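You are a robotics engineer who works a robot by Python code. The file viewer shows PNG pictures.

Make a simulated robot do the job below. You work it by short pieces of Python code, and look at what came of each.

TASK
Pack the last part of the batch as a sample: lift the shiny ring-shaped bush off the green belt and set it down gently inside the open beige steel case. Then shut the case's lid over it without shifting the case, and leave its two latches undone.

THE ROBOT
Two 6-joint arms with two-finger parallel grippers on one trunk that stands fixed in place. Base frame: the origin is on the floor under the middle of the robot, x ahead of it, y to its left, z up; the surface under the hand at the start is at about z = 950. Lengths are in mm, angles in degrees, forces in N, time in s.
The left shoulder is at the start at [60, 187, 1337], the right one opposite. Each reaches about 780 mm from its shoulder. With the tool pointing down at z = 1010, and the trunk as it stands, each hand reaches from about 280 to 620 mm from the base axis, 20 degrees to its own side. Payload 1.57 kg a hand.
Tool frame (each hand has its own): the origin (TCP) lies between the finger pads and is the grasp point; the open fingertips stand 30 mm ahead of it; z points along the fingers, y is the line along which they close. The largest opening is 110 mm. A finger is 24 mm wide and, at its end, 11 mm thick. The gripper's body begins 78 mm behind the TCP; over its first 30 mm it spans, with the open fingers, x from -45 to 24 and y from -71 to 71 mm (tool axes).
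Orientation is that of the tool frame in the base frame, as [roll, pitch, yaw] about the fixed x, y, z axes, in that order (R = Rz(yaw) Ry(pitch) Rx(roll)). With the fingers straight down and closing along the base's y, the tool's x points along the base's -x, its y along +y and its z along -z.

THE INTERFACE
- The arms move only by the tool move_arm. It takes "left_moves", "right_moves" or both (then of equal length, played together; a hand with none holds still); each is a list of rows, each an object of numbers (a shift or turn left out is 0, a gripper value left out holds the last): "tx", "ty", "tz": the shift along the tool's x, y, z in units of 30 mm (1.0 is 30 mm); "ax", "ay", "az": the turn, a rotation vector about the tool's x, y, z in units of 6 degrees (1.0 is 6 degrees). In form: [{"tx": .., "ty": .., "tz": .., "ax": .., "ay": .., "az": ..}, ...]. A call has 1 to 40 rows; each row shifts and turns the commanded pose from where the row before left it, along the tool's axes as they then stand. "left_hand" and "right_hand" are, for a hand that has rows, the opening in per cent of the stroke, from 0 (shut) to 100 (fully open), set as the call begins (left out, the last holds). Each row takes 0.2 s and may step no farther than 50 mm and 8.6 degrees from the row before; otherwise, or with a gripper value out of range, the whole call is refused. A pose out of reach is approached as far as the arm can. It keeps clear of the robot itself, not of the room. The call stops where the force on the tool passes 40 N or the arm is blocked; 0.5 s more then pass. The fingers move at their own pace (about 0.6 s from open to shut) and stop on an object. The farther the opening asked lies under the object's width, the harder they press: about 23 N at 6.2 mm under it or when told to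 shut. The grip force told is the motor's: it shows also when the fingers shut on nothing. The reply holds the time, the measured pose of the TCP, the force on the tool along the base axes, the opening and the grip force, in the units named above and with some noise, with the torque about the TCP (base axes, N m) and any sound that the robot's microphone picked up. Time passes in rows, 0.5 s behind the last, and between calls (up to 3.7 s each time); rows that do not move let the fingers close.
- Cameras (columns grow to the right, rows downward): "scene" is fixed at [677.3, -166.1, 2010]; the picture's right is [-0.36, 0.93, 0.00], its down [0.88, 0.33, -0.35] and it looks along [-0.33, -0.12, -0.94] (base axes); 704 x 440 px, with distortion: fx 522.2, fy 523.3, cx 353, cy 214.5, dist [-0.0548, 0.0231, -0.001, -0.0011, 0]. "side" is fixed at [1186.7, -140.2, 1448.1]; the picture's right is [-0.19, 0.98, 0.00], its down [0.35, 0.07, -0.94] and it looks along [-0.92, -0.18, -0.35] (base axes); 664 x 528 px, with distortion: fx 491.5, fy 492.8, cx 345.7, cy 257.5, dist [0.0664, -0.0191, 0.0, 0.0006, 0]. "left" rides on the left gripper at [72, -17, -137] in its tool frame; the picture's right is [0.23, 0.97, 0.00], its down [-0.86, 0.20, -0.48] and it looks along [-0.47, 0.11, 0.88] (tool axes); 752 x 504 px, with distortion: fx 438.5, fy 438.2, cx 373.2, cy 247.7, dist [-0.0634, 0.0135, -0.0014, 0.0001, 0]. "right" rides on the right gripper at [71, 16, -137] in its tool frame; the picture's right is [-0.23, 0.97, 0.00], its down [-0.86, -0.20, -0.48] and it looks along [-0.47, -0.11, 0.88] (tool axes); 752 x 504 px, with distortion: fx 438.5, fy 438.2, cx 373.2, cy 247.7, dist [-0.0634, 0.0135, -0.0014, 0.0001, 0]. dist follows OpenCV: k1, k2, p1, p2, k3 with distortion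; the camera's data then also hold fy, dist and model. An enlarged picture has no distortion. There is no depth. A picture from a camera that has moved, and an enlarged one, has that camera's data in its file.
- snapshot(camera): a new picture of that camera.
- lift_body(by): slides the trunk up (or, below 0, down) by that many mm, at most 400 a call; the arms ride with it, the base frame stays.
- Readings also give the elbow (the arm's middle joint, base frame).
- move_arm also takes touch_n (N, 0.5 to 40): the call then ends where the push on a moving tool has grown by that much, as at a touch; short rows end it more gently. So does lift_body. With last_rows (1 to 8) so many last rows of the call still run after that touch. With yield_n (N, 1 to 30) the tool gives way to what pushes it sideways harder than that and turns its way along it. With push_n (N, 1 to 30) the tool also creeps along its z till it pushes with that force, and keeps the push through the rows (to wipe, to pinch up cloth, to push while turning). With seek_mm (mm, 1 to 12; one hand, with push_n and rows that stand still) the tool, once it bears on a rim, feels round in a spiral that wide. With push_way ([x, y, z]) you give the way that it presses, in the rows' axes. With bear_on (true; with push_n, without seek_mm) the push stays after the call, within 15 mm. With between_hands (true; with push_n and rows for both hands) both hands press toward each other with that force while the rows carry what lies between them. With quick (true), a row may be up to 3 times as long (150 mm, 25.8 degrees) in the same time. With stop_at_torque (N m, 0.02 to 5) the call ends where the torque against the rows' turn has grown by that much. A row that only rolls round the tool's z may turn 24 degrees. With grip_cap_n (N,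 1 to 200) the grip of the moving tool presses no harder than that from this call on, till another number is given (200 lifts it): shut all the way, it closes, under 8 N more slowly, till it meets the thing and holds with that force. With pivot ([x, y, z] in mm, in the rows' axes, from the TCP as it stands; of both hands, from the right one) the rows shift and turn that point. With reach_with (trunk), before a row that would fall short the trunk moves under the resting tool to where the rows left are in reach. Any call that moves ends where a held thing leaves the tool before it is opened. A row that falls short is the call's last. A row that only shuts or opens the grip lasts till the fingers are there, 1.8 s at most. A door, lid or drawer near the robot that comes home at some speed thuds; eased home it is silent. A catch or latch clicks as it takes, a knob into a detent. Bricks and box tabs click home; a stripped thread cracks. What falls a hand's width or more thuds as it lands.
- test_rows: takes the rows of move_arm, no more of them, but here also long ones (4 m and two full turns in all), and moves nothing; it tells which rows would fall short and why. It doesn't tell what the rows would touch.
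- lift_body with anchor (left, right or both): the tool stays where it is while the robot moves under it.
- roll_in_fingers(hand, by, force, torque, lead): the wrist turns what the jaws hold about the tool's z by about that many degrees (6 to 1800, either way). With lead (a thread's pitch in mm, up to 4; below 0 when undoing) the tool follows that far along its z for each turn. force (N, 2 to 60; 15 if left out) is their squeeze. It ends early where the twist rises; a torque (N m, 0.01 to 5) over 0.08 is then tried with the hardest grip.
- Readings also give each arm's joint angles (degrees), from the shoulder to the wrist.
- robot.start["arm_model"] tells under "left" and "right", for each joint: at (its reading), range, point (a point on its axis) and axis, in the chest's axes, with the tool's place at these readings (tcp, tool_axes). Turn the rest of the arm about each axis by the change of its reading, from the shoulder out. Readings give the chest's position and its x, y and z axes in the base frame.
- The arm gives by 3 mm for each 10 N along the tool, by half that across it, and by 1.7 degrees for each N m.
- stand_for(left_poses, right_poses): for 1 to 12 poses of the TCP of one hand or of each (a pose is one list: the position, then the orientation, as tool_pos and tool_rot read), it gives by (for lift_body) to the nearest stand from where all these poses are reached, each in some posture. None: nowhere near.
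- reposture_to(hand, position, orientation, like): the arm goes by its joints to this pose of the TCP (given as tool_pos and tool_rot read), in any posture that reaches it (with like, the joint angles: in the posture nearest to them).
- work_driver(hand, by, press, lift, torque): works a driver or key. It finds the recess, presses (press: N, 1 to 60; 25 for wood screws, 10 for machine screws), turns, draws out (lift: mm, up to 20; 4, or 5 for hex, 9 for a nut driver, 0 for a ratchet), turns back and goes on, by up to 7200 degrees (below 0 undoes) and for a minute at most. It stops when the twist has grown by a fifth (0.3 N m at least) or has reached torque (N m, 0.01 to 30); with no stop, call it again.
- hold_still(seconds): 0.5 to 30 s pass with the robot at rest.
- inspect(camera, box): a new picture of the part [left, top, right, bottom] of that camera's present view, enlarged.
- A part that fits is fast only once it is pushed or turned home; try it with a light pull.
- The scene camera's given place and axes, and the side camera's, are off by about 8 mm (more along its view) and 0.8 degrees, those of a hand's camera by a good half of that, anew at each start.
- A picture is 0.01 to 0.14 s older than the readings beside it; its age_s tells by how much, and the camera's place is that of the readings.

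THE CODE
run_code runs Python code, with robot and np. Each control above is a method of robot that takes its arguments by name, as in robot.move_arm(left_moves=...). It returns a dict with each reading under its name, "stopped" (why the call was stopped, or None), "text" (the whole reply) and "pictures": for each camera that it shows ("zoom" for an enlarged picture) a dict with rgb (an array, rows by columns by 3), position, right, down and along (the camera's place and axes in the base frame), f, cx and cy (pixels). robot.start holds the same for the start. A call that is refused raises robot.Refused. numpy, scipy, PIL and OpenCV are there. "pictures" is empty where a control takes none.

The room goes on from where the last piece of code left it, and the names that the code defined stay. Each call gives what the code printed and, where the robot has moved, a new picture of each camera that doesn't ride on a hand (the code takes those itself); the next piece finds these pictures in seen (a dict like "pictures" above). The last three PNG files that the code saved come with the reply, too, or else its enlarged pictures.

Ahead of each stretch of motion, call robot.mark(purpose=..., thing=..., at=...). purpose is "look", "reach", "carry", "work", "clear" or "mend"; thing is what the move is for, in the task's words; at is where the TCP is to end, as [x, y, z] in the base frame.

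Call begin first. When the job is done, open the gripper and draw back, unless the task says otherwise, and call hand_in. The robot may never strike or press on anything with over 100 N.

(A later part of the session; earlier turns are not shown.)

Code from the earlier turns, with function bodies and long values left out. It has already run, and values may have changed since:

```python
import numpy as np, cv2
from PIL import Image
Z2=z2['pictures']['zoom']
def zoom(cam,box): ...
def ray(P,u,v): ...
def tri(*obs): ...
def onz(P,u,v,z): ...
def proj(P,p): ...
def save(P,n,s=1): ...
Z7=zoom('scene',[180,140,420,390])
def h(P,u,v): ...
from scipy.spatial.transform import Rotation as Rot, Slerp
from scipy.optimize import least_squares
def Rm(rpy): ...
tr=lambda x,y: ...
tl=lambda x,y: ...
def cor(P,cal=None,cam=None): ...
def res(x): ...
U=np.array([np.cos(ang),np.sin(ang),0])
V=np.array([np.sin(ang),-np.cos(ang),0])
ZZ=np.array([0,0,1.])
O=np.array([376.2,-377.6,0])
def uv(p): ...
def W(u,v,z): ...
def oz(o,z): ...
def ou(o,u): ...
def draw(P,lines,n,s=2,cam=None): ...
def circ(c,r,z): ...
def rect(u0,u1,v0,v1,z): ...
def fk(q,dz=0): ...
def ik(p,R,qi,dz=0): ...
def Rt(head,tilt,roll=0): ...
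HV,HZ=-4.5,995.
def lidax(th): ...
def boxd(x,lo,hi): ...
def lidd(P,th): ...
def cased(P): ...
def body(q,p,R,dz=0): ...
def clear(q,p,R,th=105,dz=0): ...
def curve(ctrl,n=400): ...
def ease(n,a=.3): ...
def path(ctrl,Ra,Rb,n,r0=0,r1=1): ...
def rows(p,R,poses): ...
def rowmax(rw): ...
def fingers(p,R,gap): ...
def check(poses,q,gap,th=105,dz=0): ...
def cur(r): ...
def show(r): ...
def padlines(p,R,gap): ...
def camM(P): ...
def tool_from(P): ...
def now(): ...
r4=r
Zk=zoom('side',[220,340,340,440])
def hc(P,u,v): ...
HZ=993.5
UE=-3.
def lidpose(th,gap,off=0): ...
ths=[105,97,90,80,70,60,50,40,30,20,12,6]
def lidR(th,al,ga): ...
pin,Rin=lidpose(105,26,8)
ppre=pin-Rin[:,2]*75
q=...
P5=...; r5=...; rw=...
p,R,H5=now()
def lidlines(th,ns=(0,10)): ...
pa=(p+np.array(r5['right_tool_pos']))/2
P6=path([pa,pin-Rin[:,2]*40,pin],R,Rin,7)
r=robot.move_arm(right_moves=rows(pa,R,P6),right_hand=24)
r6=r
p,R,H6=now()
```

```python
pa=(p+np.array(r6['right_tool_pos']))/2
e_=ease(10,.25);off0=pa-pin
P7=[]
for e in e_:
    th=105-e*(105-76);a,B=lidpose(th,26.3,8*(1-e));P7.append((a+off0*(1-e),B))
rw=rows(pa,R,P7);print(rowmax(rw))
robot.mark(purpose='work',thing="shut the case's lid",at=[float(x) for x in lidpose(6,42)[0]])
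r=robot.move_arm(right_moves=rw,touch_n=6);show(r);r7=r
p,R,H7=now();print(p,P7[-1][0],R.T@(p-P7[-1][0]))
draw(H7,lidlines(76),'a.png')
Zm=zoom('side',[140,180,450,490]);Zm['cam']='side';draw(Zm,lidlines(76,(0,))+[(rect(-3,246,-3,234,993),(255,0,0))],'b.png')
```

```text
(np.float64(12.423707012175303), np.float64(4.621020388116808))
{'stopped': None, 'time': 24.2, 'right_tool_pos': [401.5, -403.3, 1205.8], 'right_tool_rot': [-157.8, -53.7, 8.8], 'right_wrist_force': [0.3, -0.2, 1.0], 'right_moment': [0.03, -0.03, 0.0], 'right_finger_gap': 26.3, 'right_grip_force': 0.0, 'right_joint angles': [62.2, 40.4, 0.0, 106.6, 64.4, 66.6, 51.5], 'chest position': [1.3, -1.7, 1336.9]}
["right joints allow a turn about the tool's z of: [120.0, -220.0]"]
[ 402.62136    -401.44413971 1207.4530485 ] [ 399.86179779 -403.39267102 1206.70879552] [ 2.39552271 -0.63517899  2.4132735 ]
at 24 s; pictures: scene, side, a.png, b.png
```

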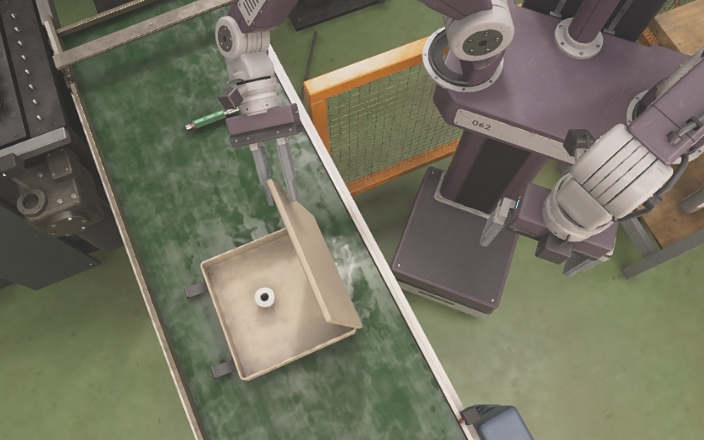

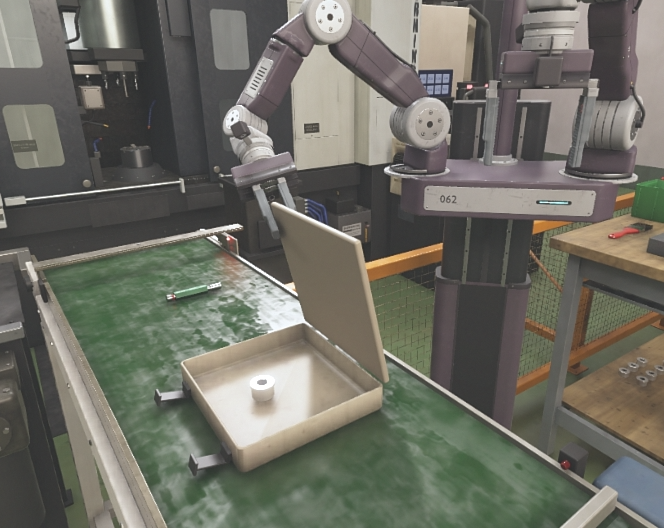

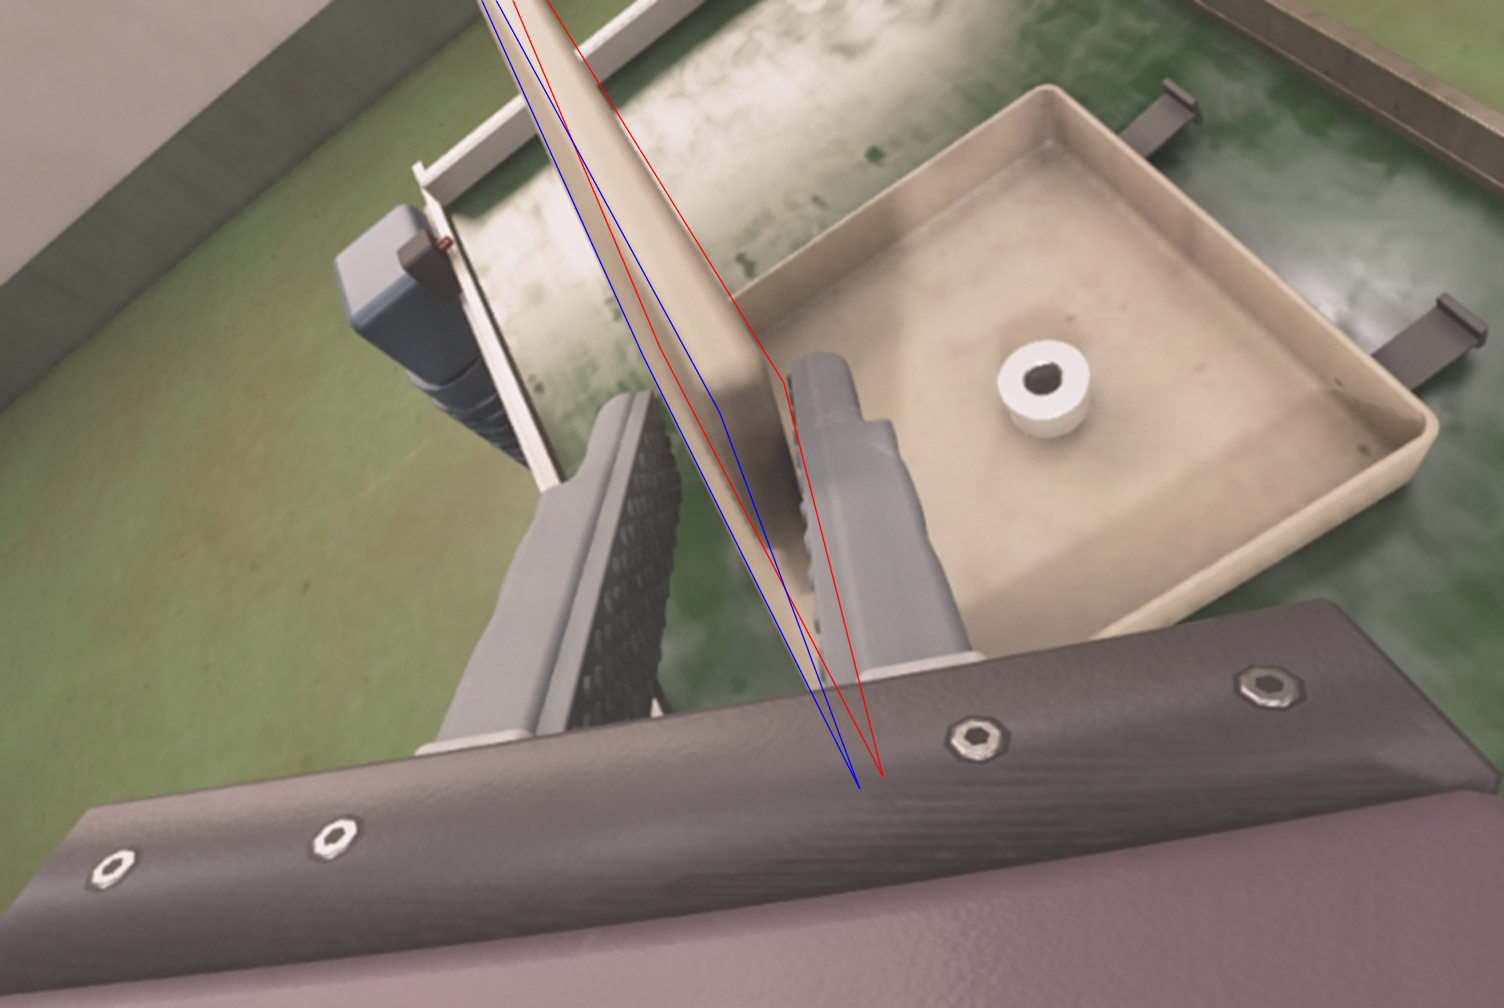

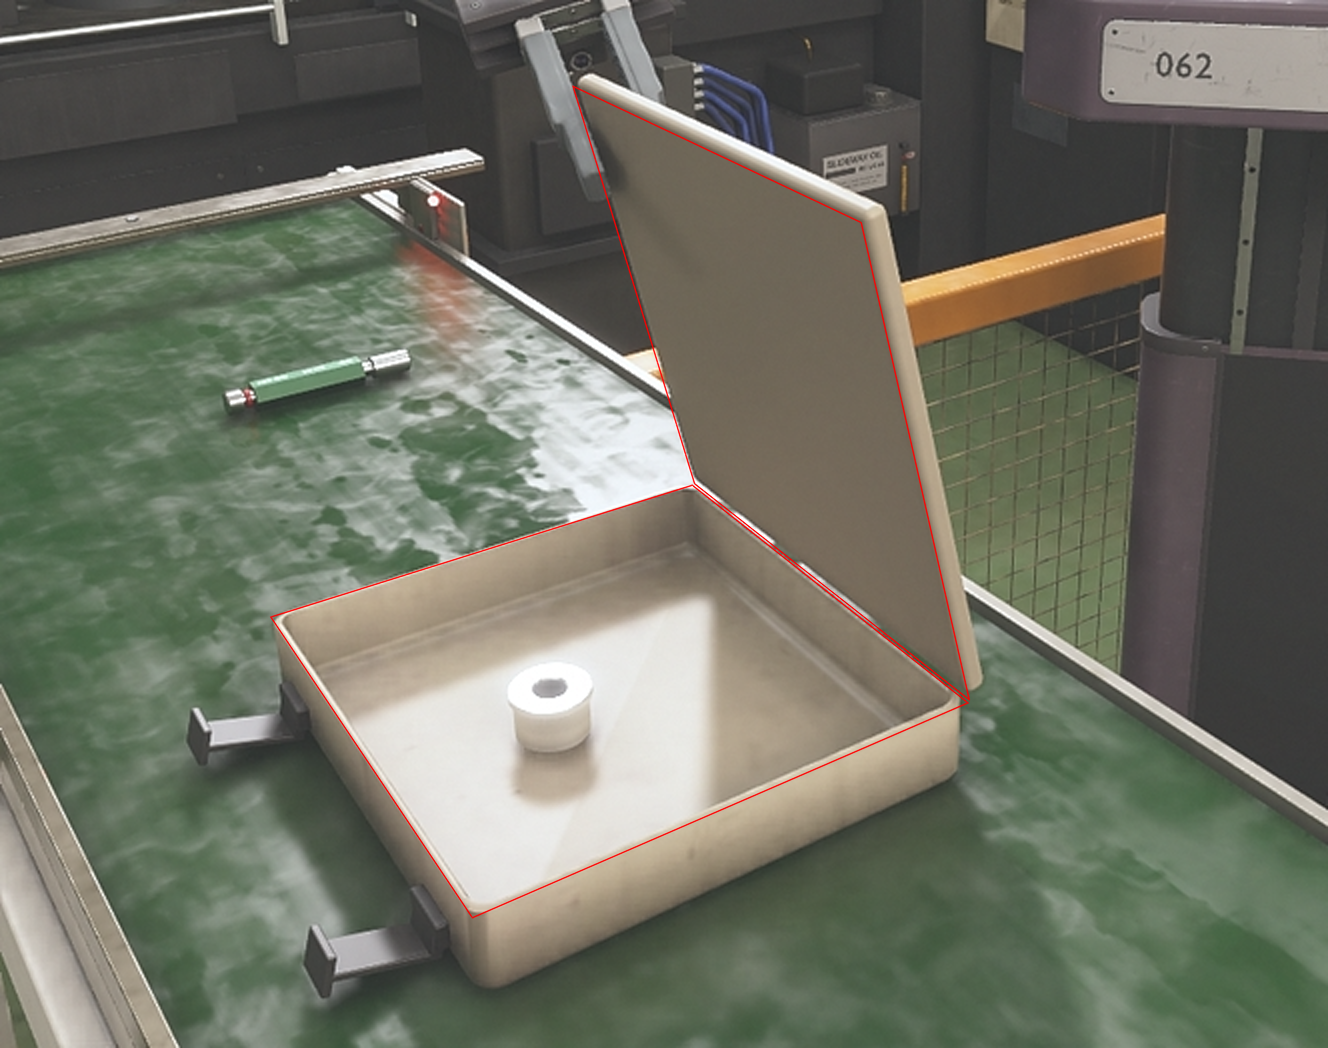

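```python
pa=(p+np.array(r7['right_tool_pos']))/2
G=38.5;th0=74.3
a0,B0=lidpose(th0,G);off0=pa-a0;dR=Rot.from_matrix(B0.T@R).as_rotvec();print(off0,np.degrees(dR))
P8=[]
for e in ease(19,.28):
    th=th0-e*(th0-8.5);a,B=lidpose(th,G);P8.append((a+off0*(1-e),B@Rot.from_rotvec(dR*(1-e)).as_matrix()))
rw=rows(pa,R,P8);print(rowmax(rw))
r=robot.move_arm(right_moves=rw,right_hand=35);show(r);r8=r
p,R,H8=now();print(p,P8[-1][0],uv(p)-uv(P8[-1][0]))
def rimlines(z=993.5,u0=-3): return [([W(u,v,z) for u,v in zip(np.linspace(a0,a1,30),np.linspace(b0,b1,30))],(0,255,0)) for a0,a1,b0,b1 in[(u0,u0,30,234),(u0,245,234,234)]]
draw(H8,lidlines(8.5,(0,))+rimlines(),'a.png')
Zn=zoom('side',[140,300,260,410]);Zn['cam']='side';draw(Zn,padlines(p,R,G)+rimlines(),'b.png')
```

```text
[ 0.39678883  0.21331568 -0.51928542] [ 0.17646852 -0.58166042 -2.21781938]
(np.float64(16.30988247508706), np.float64(4.808955084833828))
{'stopped': None, 'time': 28.3, 'right_tool_pos': [518.3, -520.9, 1047.3], 'right_tool_rot': [-131.5, -19.5, -57.6], 'right_wrist_force': [0.1, 0.0, -1.3], 'right_moment': [-0.01, 0.01, 0.01], 'right_finger_gap': 38.2, 'right_grip_force': 0.7, 'right_joint angles': [54.5, 76.2, 0.0, 64.1, 75.1, 49.5, 116.6], 'chest position': [1.6, -2.6, 1336.7]}
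["right joints allow a turn about the tool's z of: [50.0, -290.0]"]
[ 519.03001512 -522.45941244 1047.23786957] [ 518.54742841 -519.32379418 1047.5087417 ] [-1.86703449  2.56499007 -0.27087213]
at 28 s; pictures: scene, side, a.png, b.png
```

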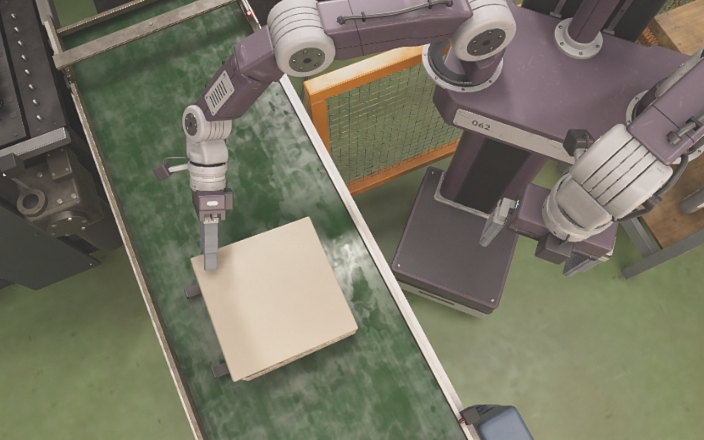

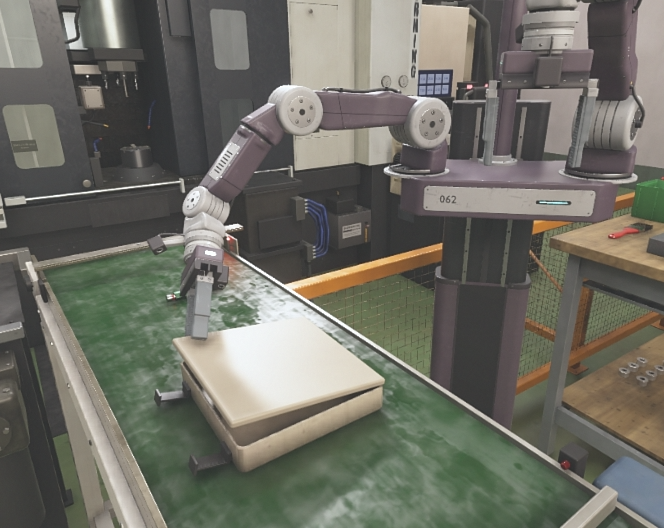

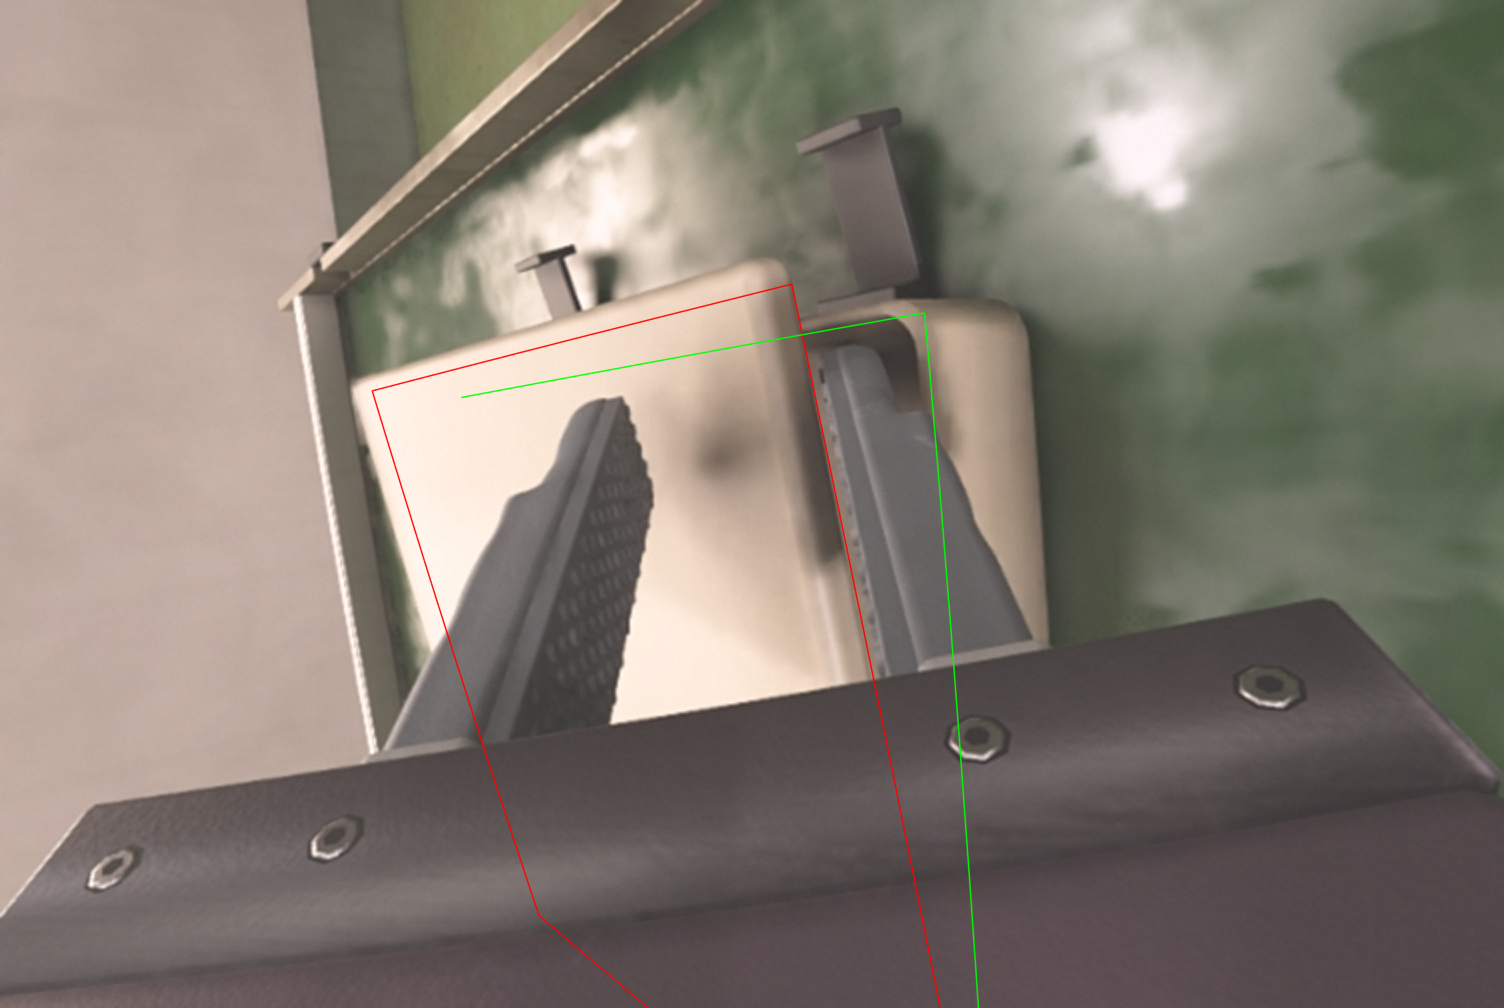

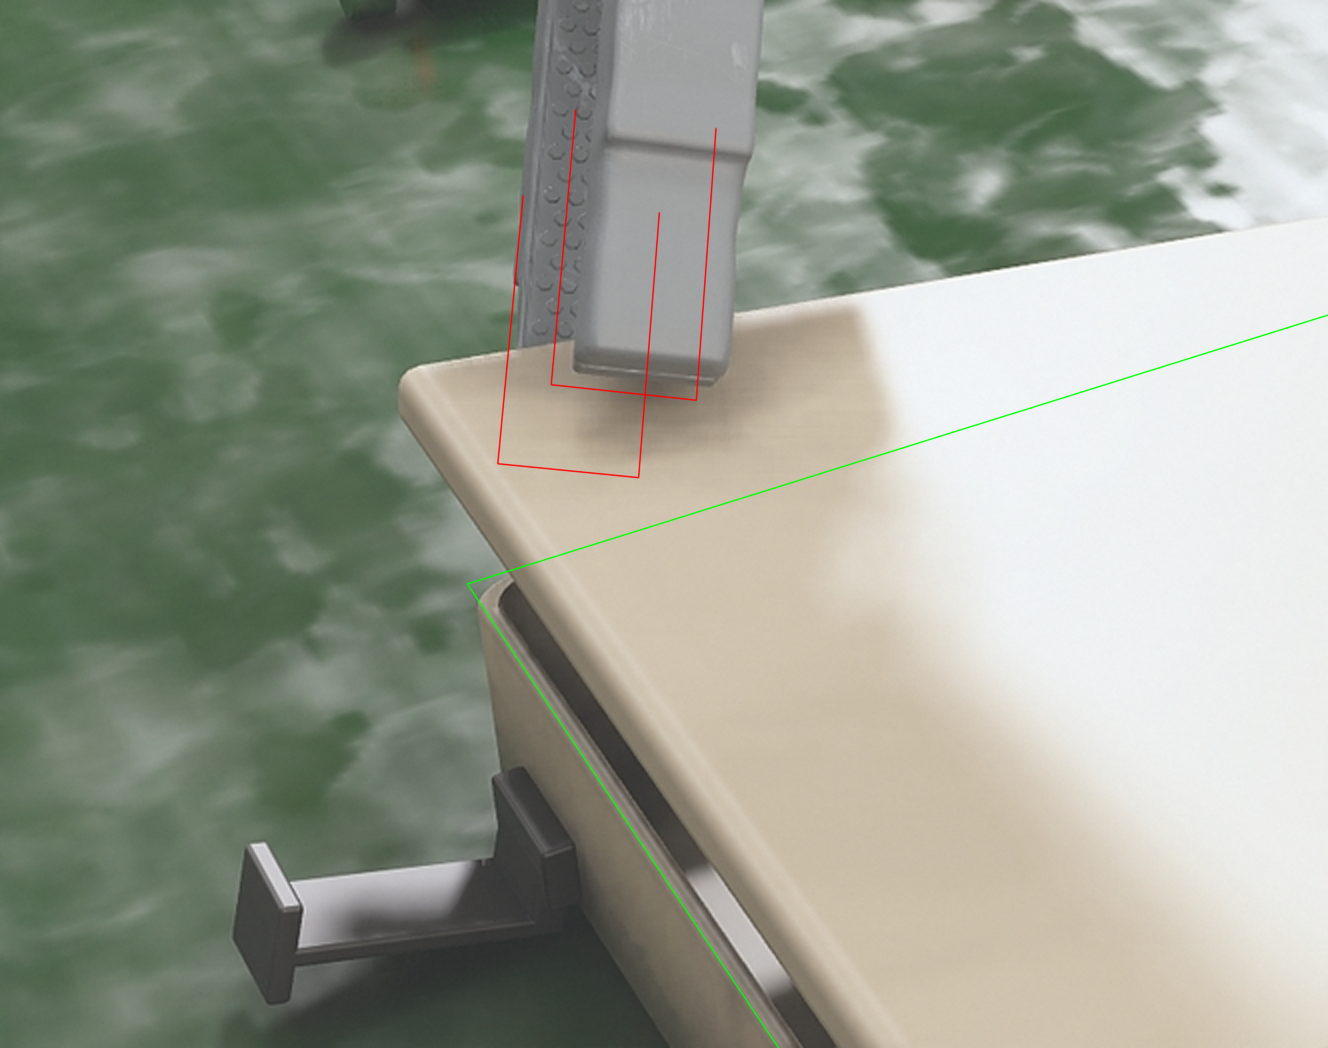

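```python
Zo=zoom('scene',[170,230,260,295]);Zo['cam']='scene';draw(Zo,padlines(p,R,38.2)+rimlines(),'a.png')
Zp=zoom('right',[350,110,550,350]);Zp['cam']='right';draw(Zp,padlines(p,R,38.2)+rimlines(),'b.png')
Zq=zoom('side',[200,370,400,480]);Zq['cam']='side';save(Zq,'c.png',2)
```

```text
at 28 s; pictures: a.png, b.png, c.png
```

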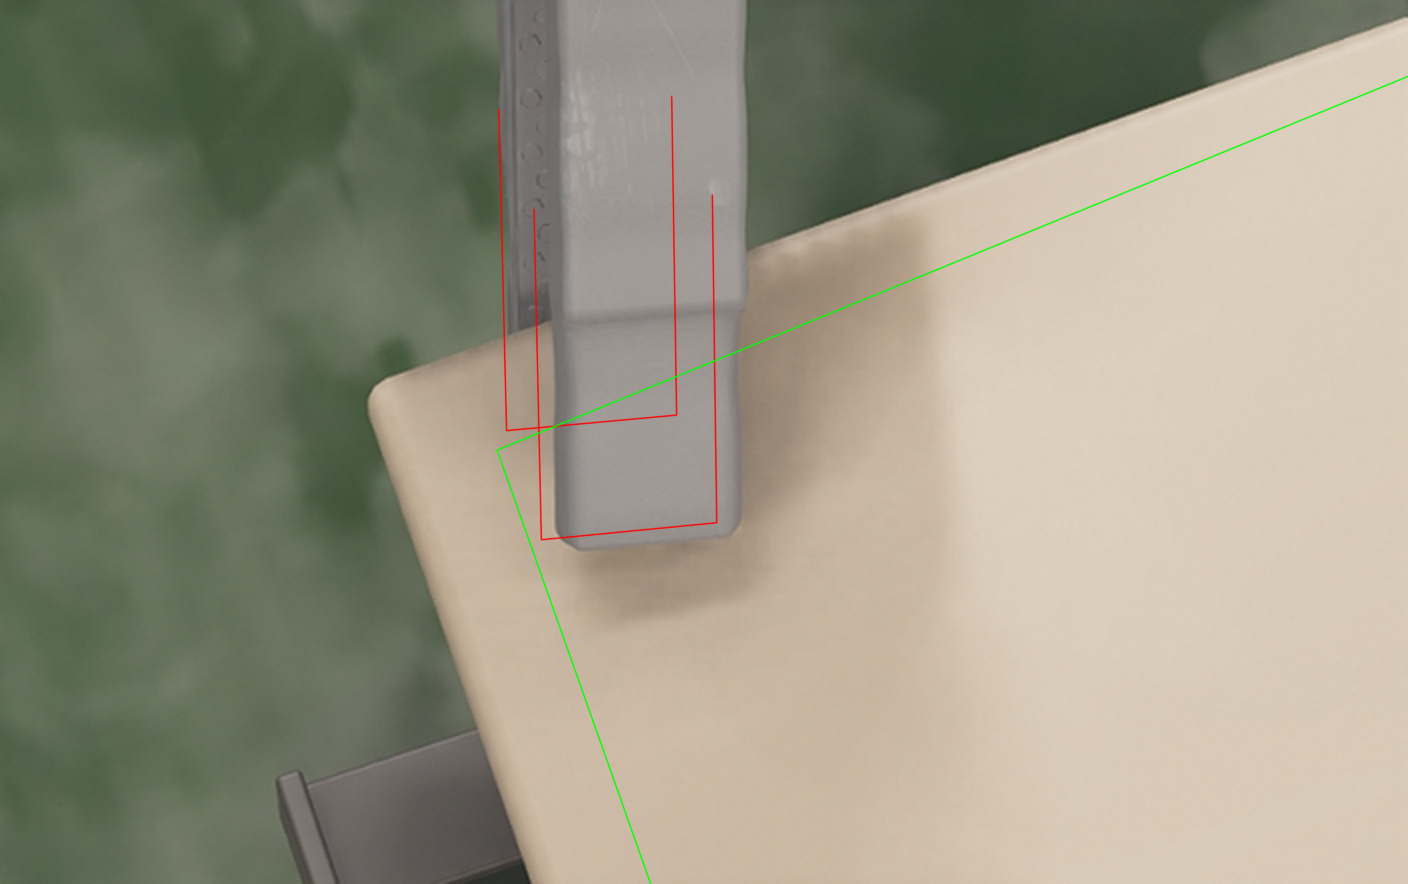

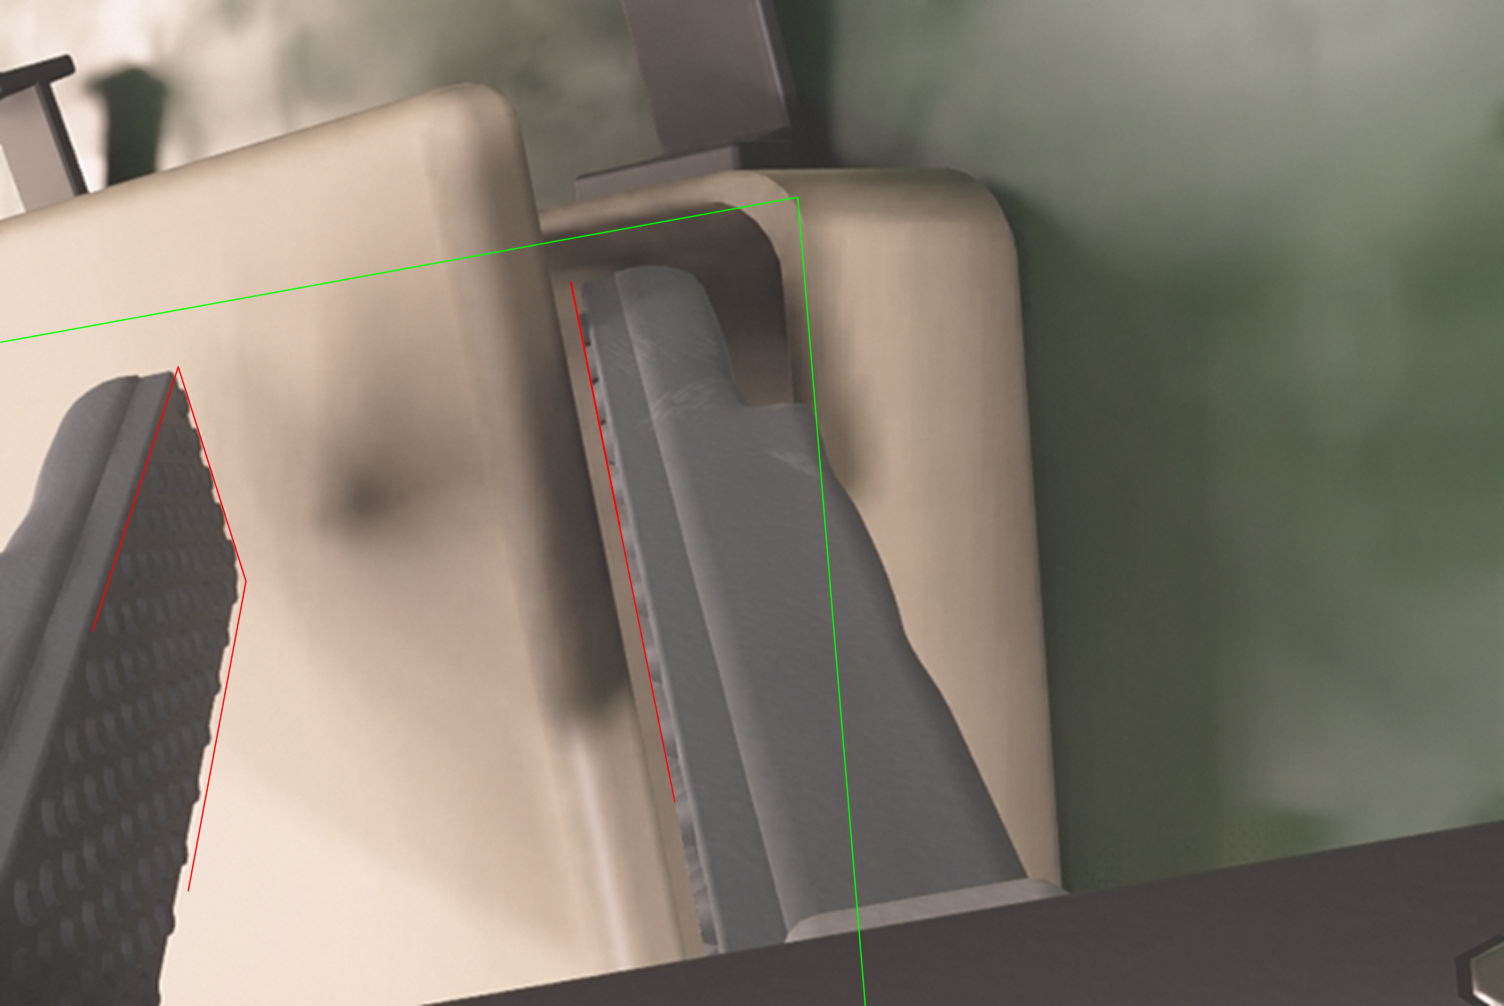

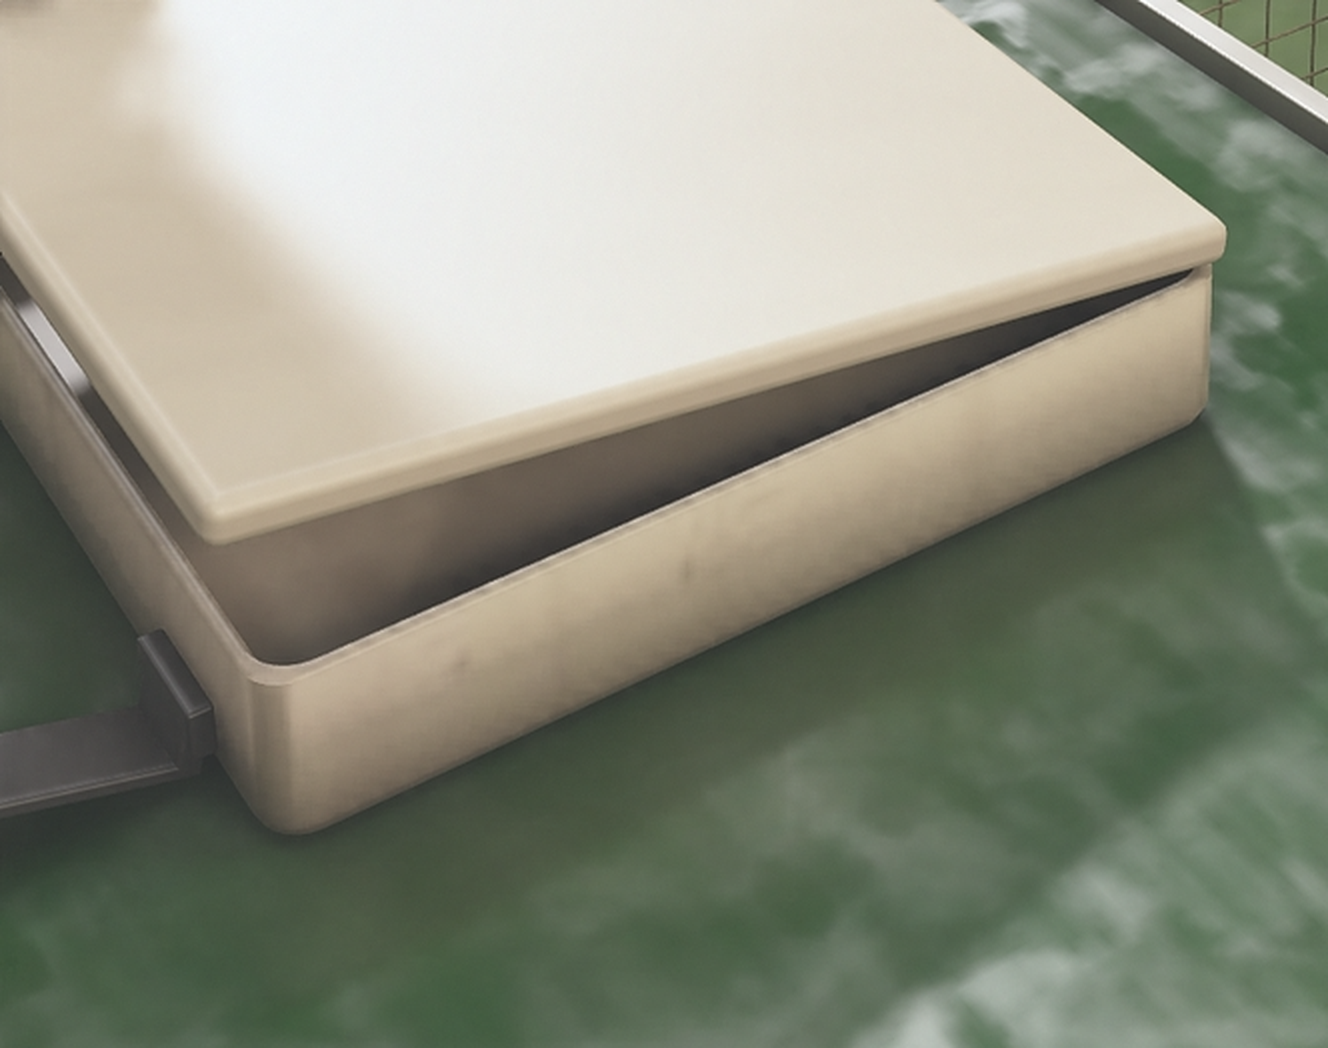

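```python
wv=(U-ZZ)/np.sqrt(2);mv=(U+ZZ)/np.sqrt(2)
sg=np.sign(R[:,1]@mv);print(sg,R[:,1]@mv,R[:,1]@wv,R[:,1]@V)
g=38.2
ob=[(hc(Zn,573,372),[12,sg*(g/2+.7),30]),(hc(Zn,717,386),[-12,sg*(g/2+.7),30]),(hc(Zo,650,543),[0,sg*(g/2+9.5),29.7])]
def f(d): return np.concatenate([(proj(o[0],p+d+R@np.array(t))-np.array(o[1:]))/3 for o,t in ob])
s=least_squares(f,np.zeros(3));dl=s.x;print('offset',dl@U,dl@V,dl[2],s.fun.round(2))
# rim outer top edge from the fixed cameras
Zr=Z2
def plane(o):
    a,d=ray(*o);n=np.cross(d,V);n/=np.linalg.norm(n);return n,n@a
def edge(*os_):
    A=[];bb=[]
    for o in os_:
        n,c=plane(o);A.append([n@U,n[2]]);bb.append(c-n@O)
    return np.linalg.lstsq(np.array(A),np.array(bb),rcond=None)[0]
T=p+dl+R@np.array([-12,-sg*g/2,30]);T2=p+dl+R@np.array([12,-sg*g/2,30]);print('tips',uv(T),uv(T2))
Qh=cor(Zp);Qh['position']=Qh['position']+dl
K=edge(hc(Zn,512,576),(Qh,807/2,300/2));print('rim edge',K, edge(hc(Zk,100,67),(Qh,807/2,300/2)))
Kp=W(K[0],200,K[1]);print('w,m',(T-Kp)@wv,(T-Kp)@mv)
Q=edge(hc(Zn,800,303),hc(Zo,800,233));print('lid top edge',Q)
im=Z7['rgb'][150:240,170:330];Image.fromarray(im).resize((1280,720),Image.BICUBIC).save('a.png')
print([ (proj(cor(Z7),W(K[0],v,K[1]))-[170,150]+.5)*8 for v in(100,150,200)])
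```

```text
-1.0 -0.9949682751273492 0.004135214885457095 0.1001051022074219
offset -0.3601687022742376 -3.1068026748057482 1.2002798510752302 [-0.74 -0.26 -0.63  0.01  1.16  0.11]
tips [   8.49251533  202.49256646 1012.21139527] [   3.60335843  224.59262502 1020.19159303]
rim edge [ -2.03512145 992.79906589] [ -2.8085171  993.77781327]
w,m -6.282426383465634 21.170753102624342
lid top edge [  -3.56380115 1028.30584177]
[array([936.58838228, 179.74811382]), array([611.05083122, 313.3491859 ]), array([280.95871879, 448.81945642])]
at 28 s; pictures: a.png
```

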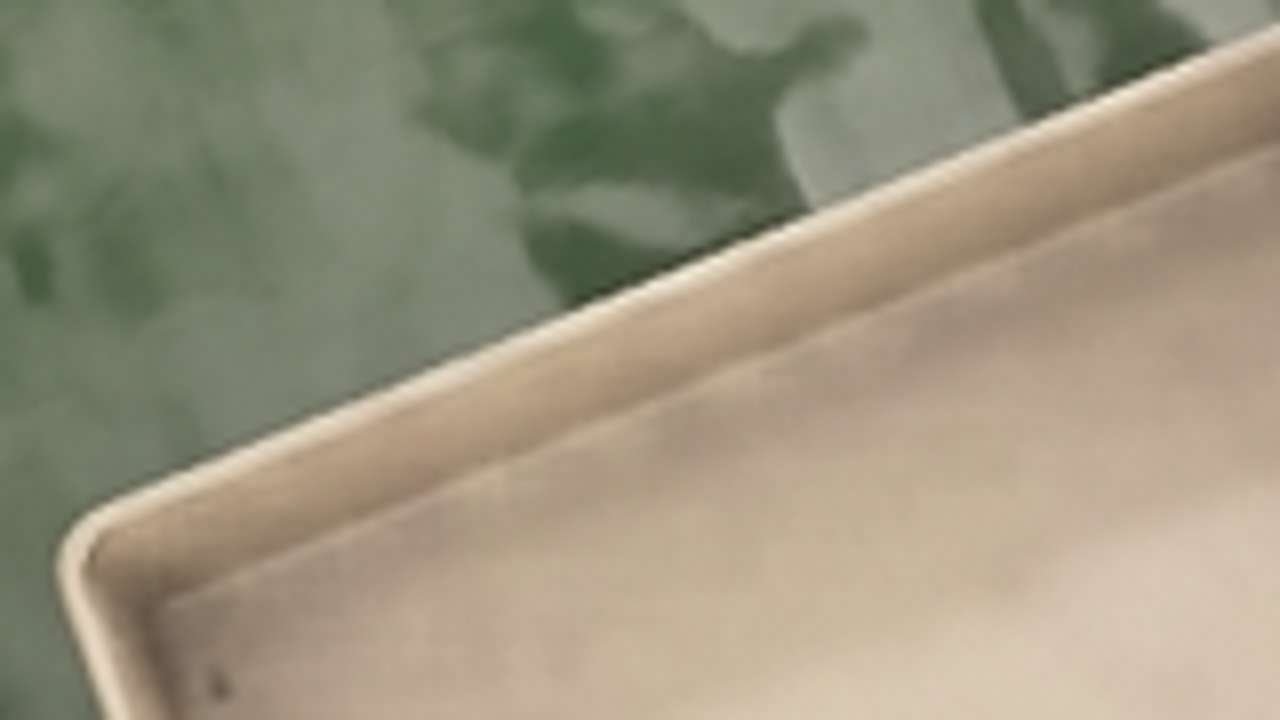

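```python
p8,R8=p.copy(),R.copy()
P9=[(p+wv*3.2*min(1,e*1.3)-mv*13*e,R) for e in ease(6,.3)]
robot.mark(purpose='work',thing="shut the case's lid: ease it onto the rim",at=[float(x) for x in p+wv*3.5-mv*27])
r=robot.move_arm(right_moves=rows(p,R,P9),touch_n=3.5);show(r);r9=r
p,R,H9=now();print((p-p8)@wv,(p-p8)@mv)
Zn2=zoom('side',[140,300,260,410]);Zn2['cam']='side';save(Zn2,'a.png',2)
Zp2=zoom('right',[350,110,550,350]);Zp2['cam']='right';save(Zp2,'b.png',2)
Zo2=zoom('scene',[170,230,260,295]);Zo2['cam']='scene';save(Zo2,'c.png',2)
```

```text
{'stopped': None, 'time': 29.8, 'right_tool_pos': [513.0, -524.7, 1036.1], 'right_tool_rot': [-131.5, -19.5, -57.6], 'right_wrist_force': [-0.2, 0.9, -2.2], 'right_moment': [0.0, 0.0, 0.0], 'right_finger_gap': 38.7, 'right_grip_force': 0.9, 'right_joint angles': [55.2, 78.2, 0.0, 62.5, 74.9, 49.9, 116.0], 'chest position': [1.5, -2.4, 1336.7]}
["right joints allow a turn about the tool's z of: [50.0, -280.0]"]
2.5123283473679408 -11.078892607075819
at 30 s; pictures: scene, side, a.png, b.png, c.png
```

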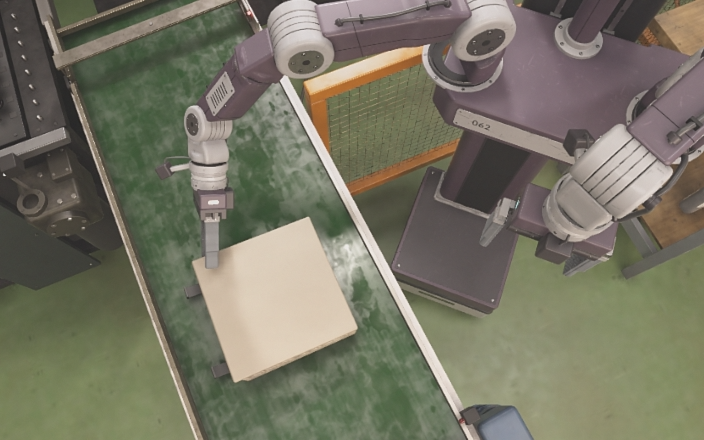

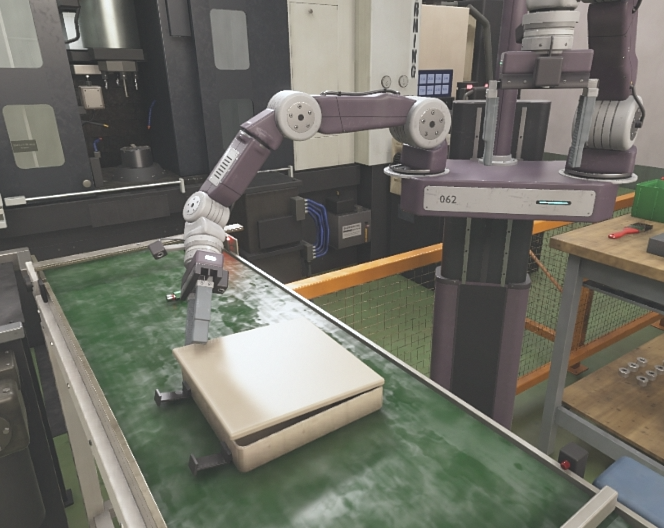

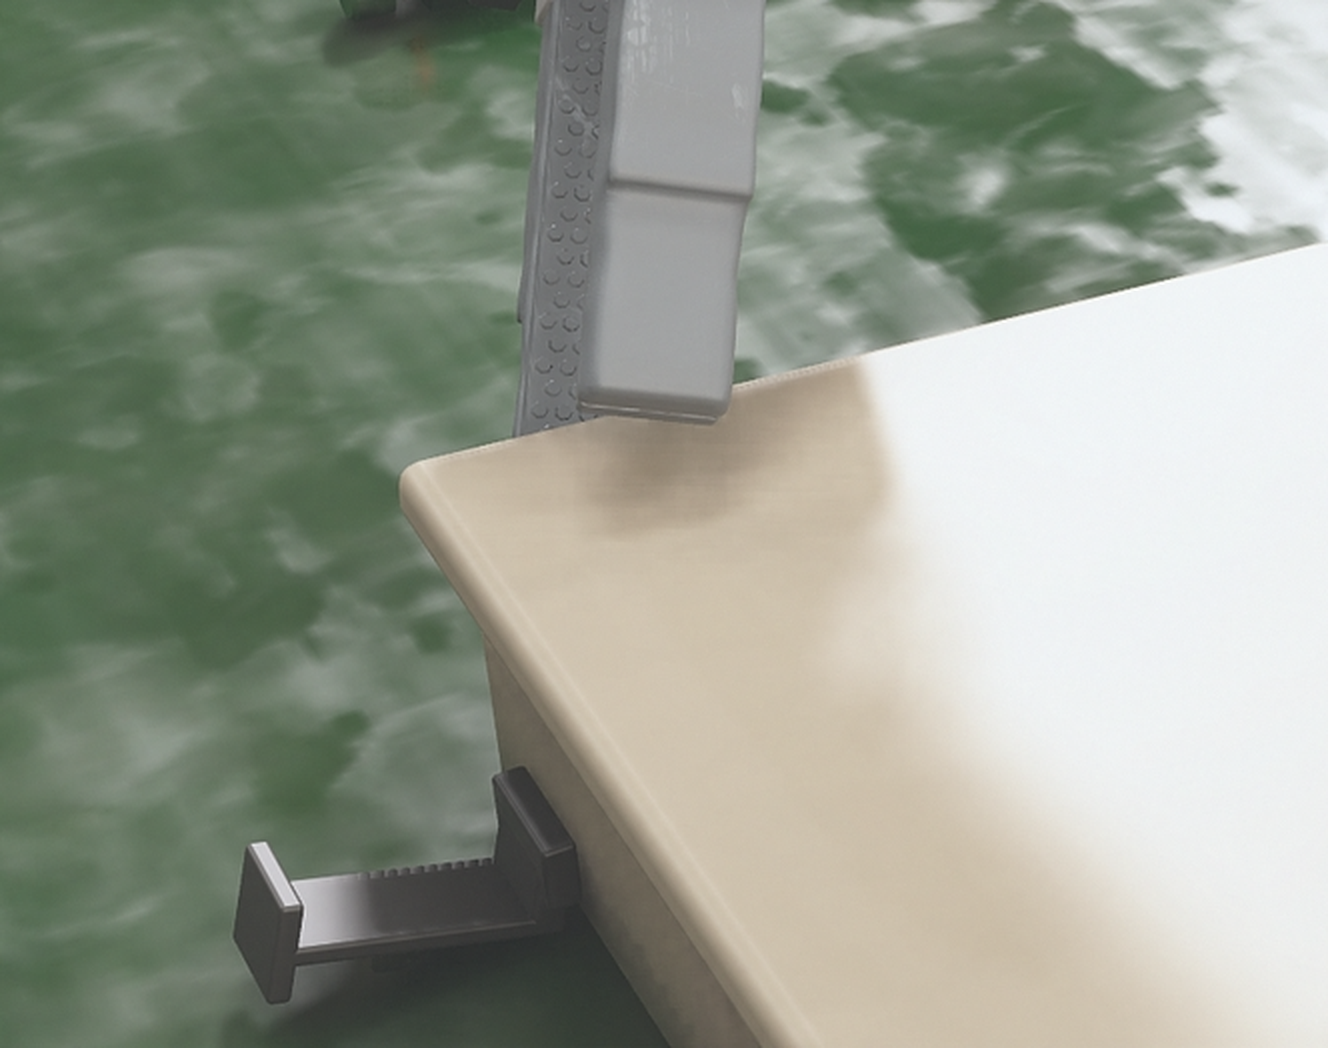

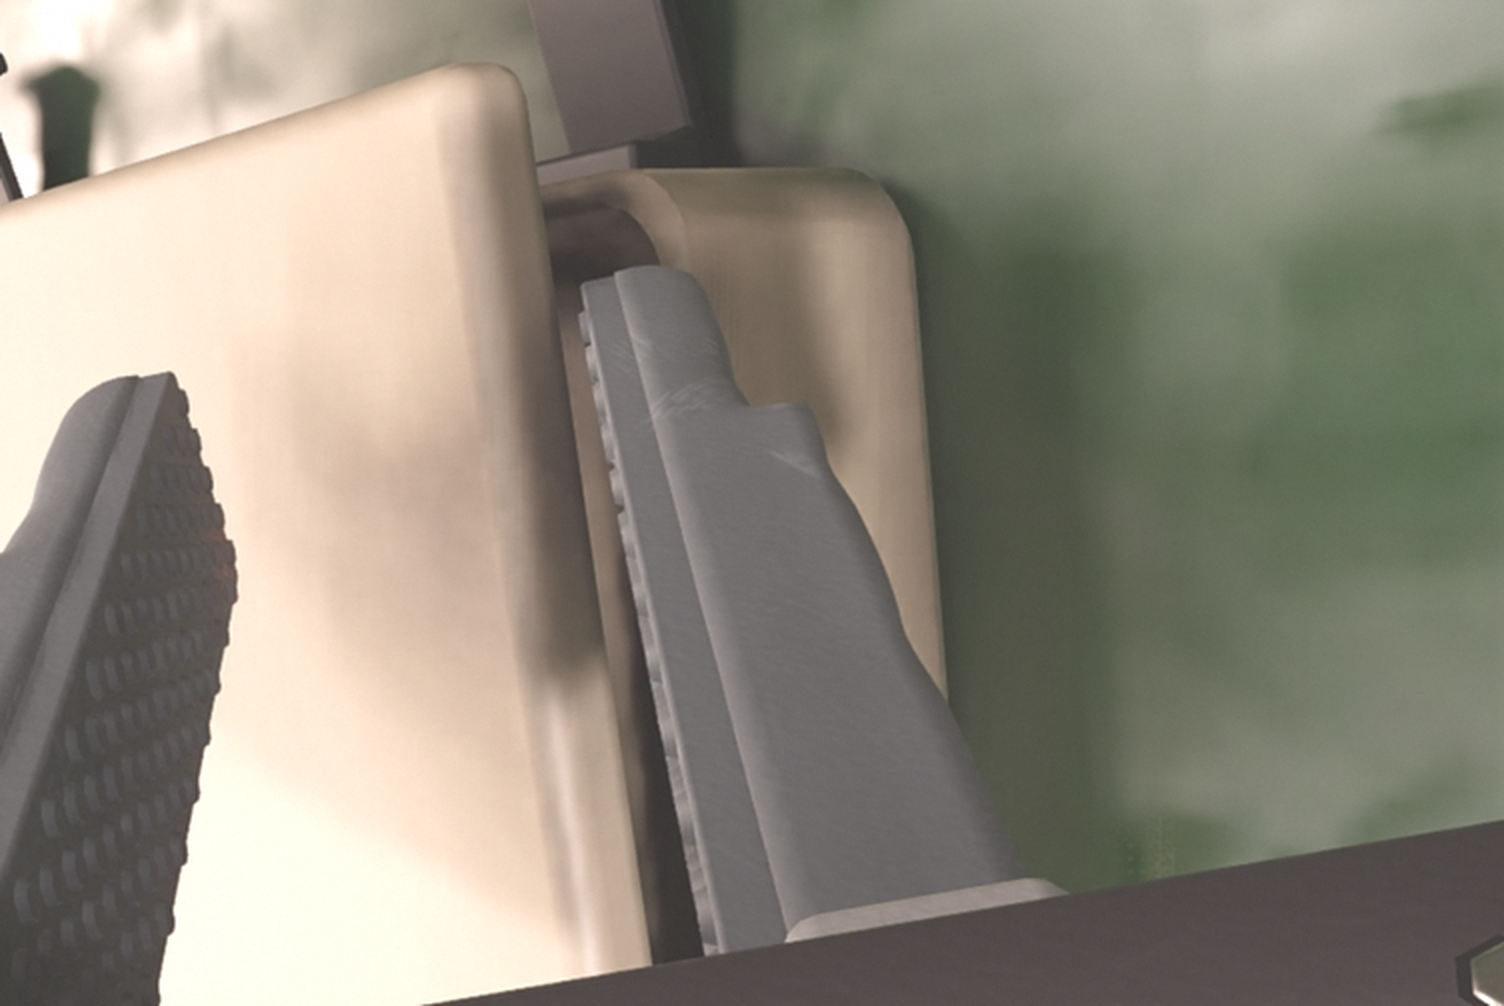

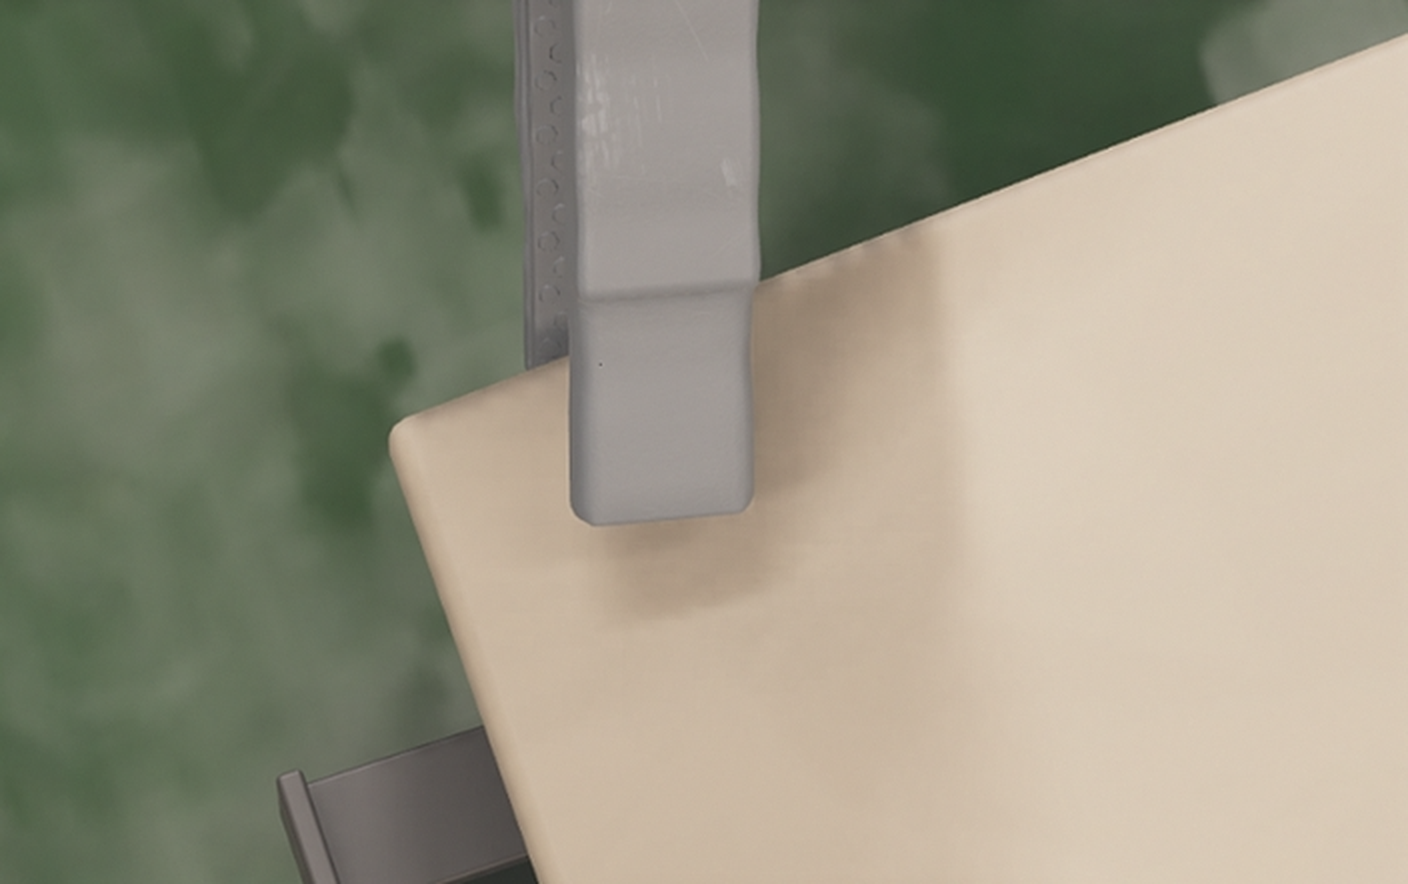

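```python
ob=[(hc(Zn2,580,409),[12,sg*(g/2+.7),30]),(hc(Zn2,719,423),[-12,sg*(g/2+.7),30]),(hc(Zo2,662,519),[0,sg*(g/2+9.5),29.7])]
s=least_squares(f,np.zeros(3));dl2=s.x;print('offset',dl2@U,dl2@V,dl2[2],s.fun.round(2))
T=p+dl2+R@np.array([-12,-sg*g/2,30]);print(uv(T));Kp=W(-3.3,200,994);print('w,m',(T-Kp)@wv,(T-Kp)@mv)
print('lid top edge',edge(hc(Zn2,800,370),hc(Zo2,800,268)))
```

```text
offset -0.3117534906512366 -2.739581123078514 0.3945554555186927 [-1.23 -0.24 -0.57 -0.09  1.52  0.13]
[   2.45211879  201.11813329 1001.78575425]
w,m -1.4379974244072369 9.572721826426646
lid top edge [  -3.41583949 1015.14641476]
at 30 s; pictures: none, as the robot has not moved
```

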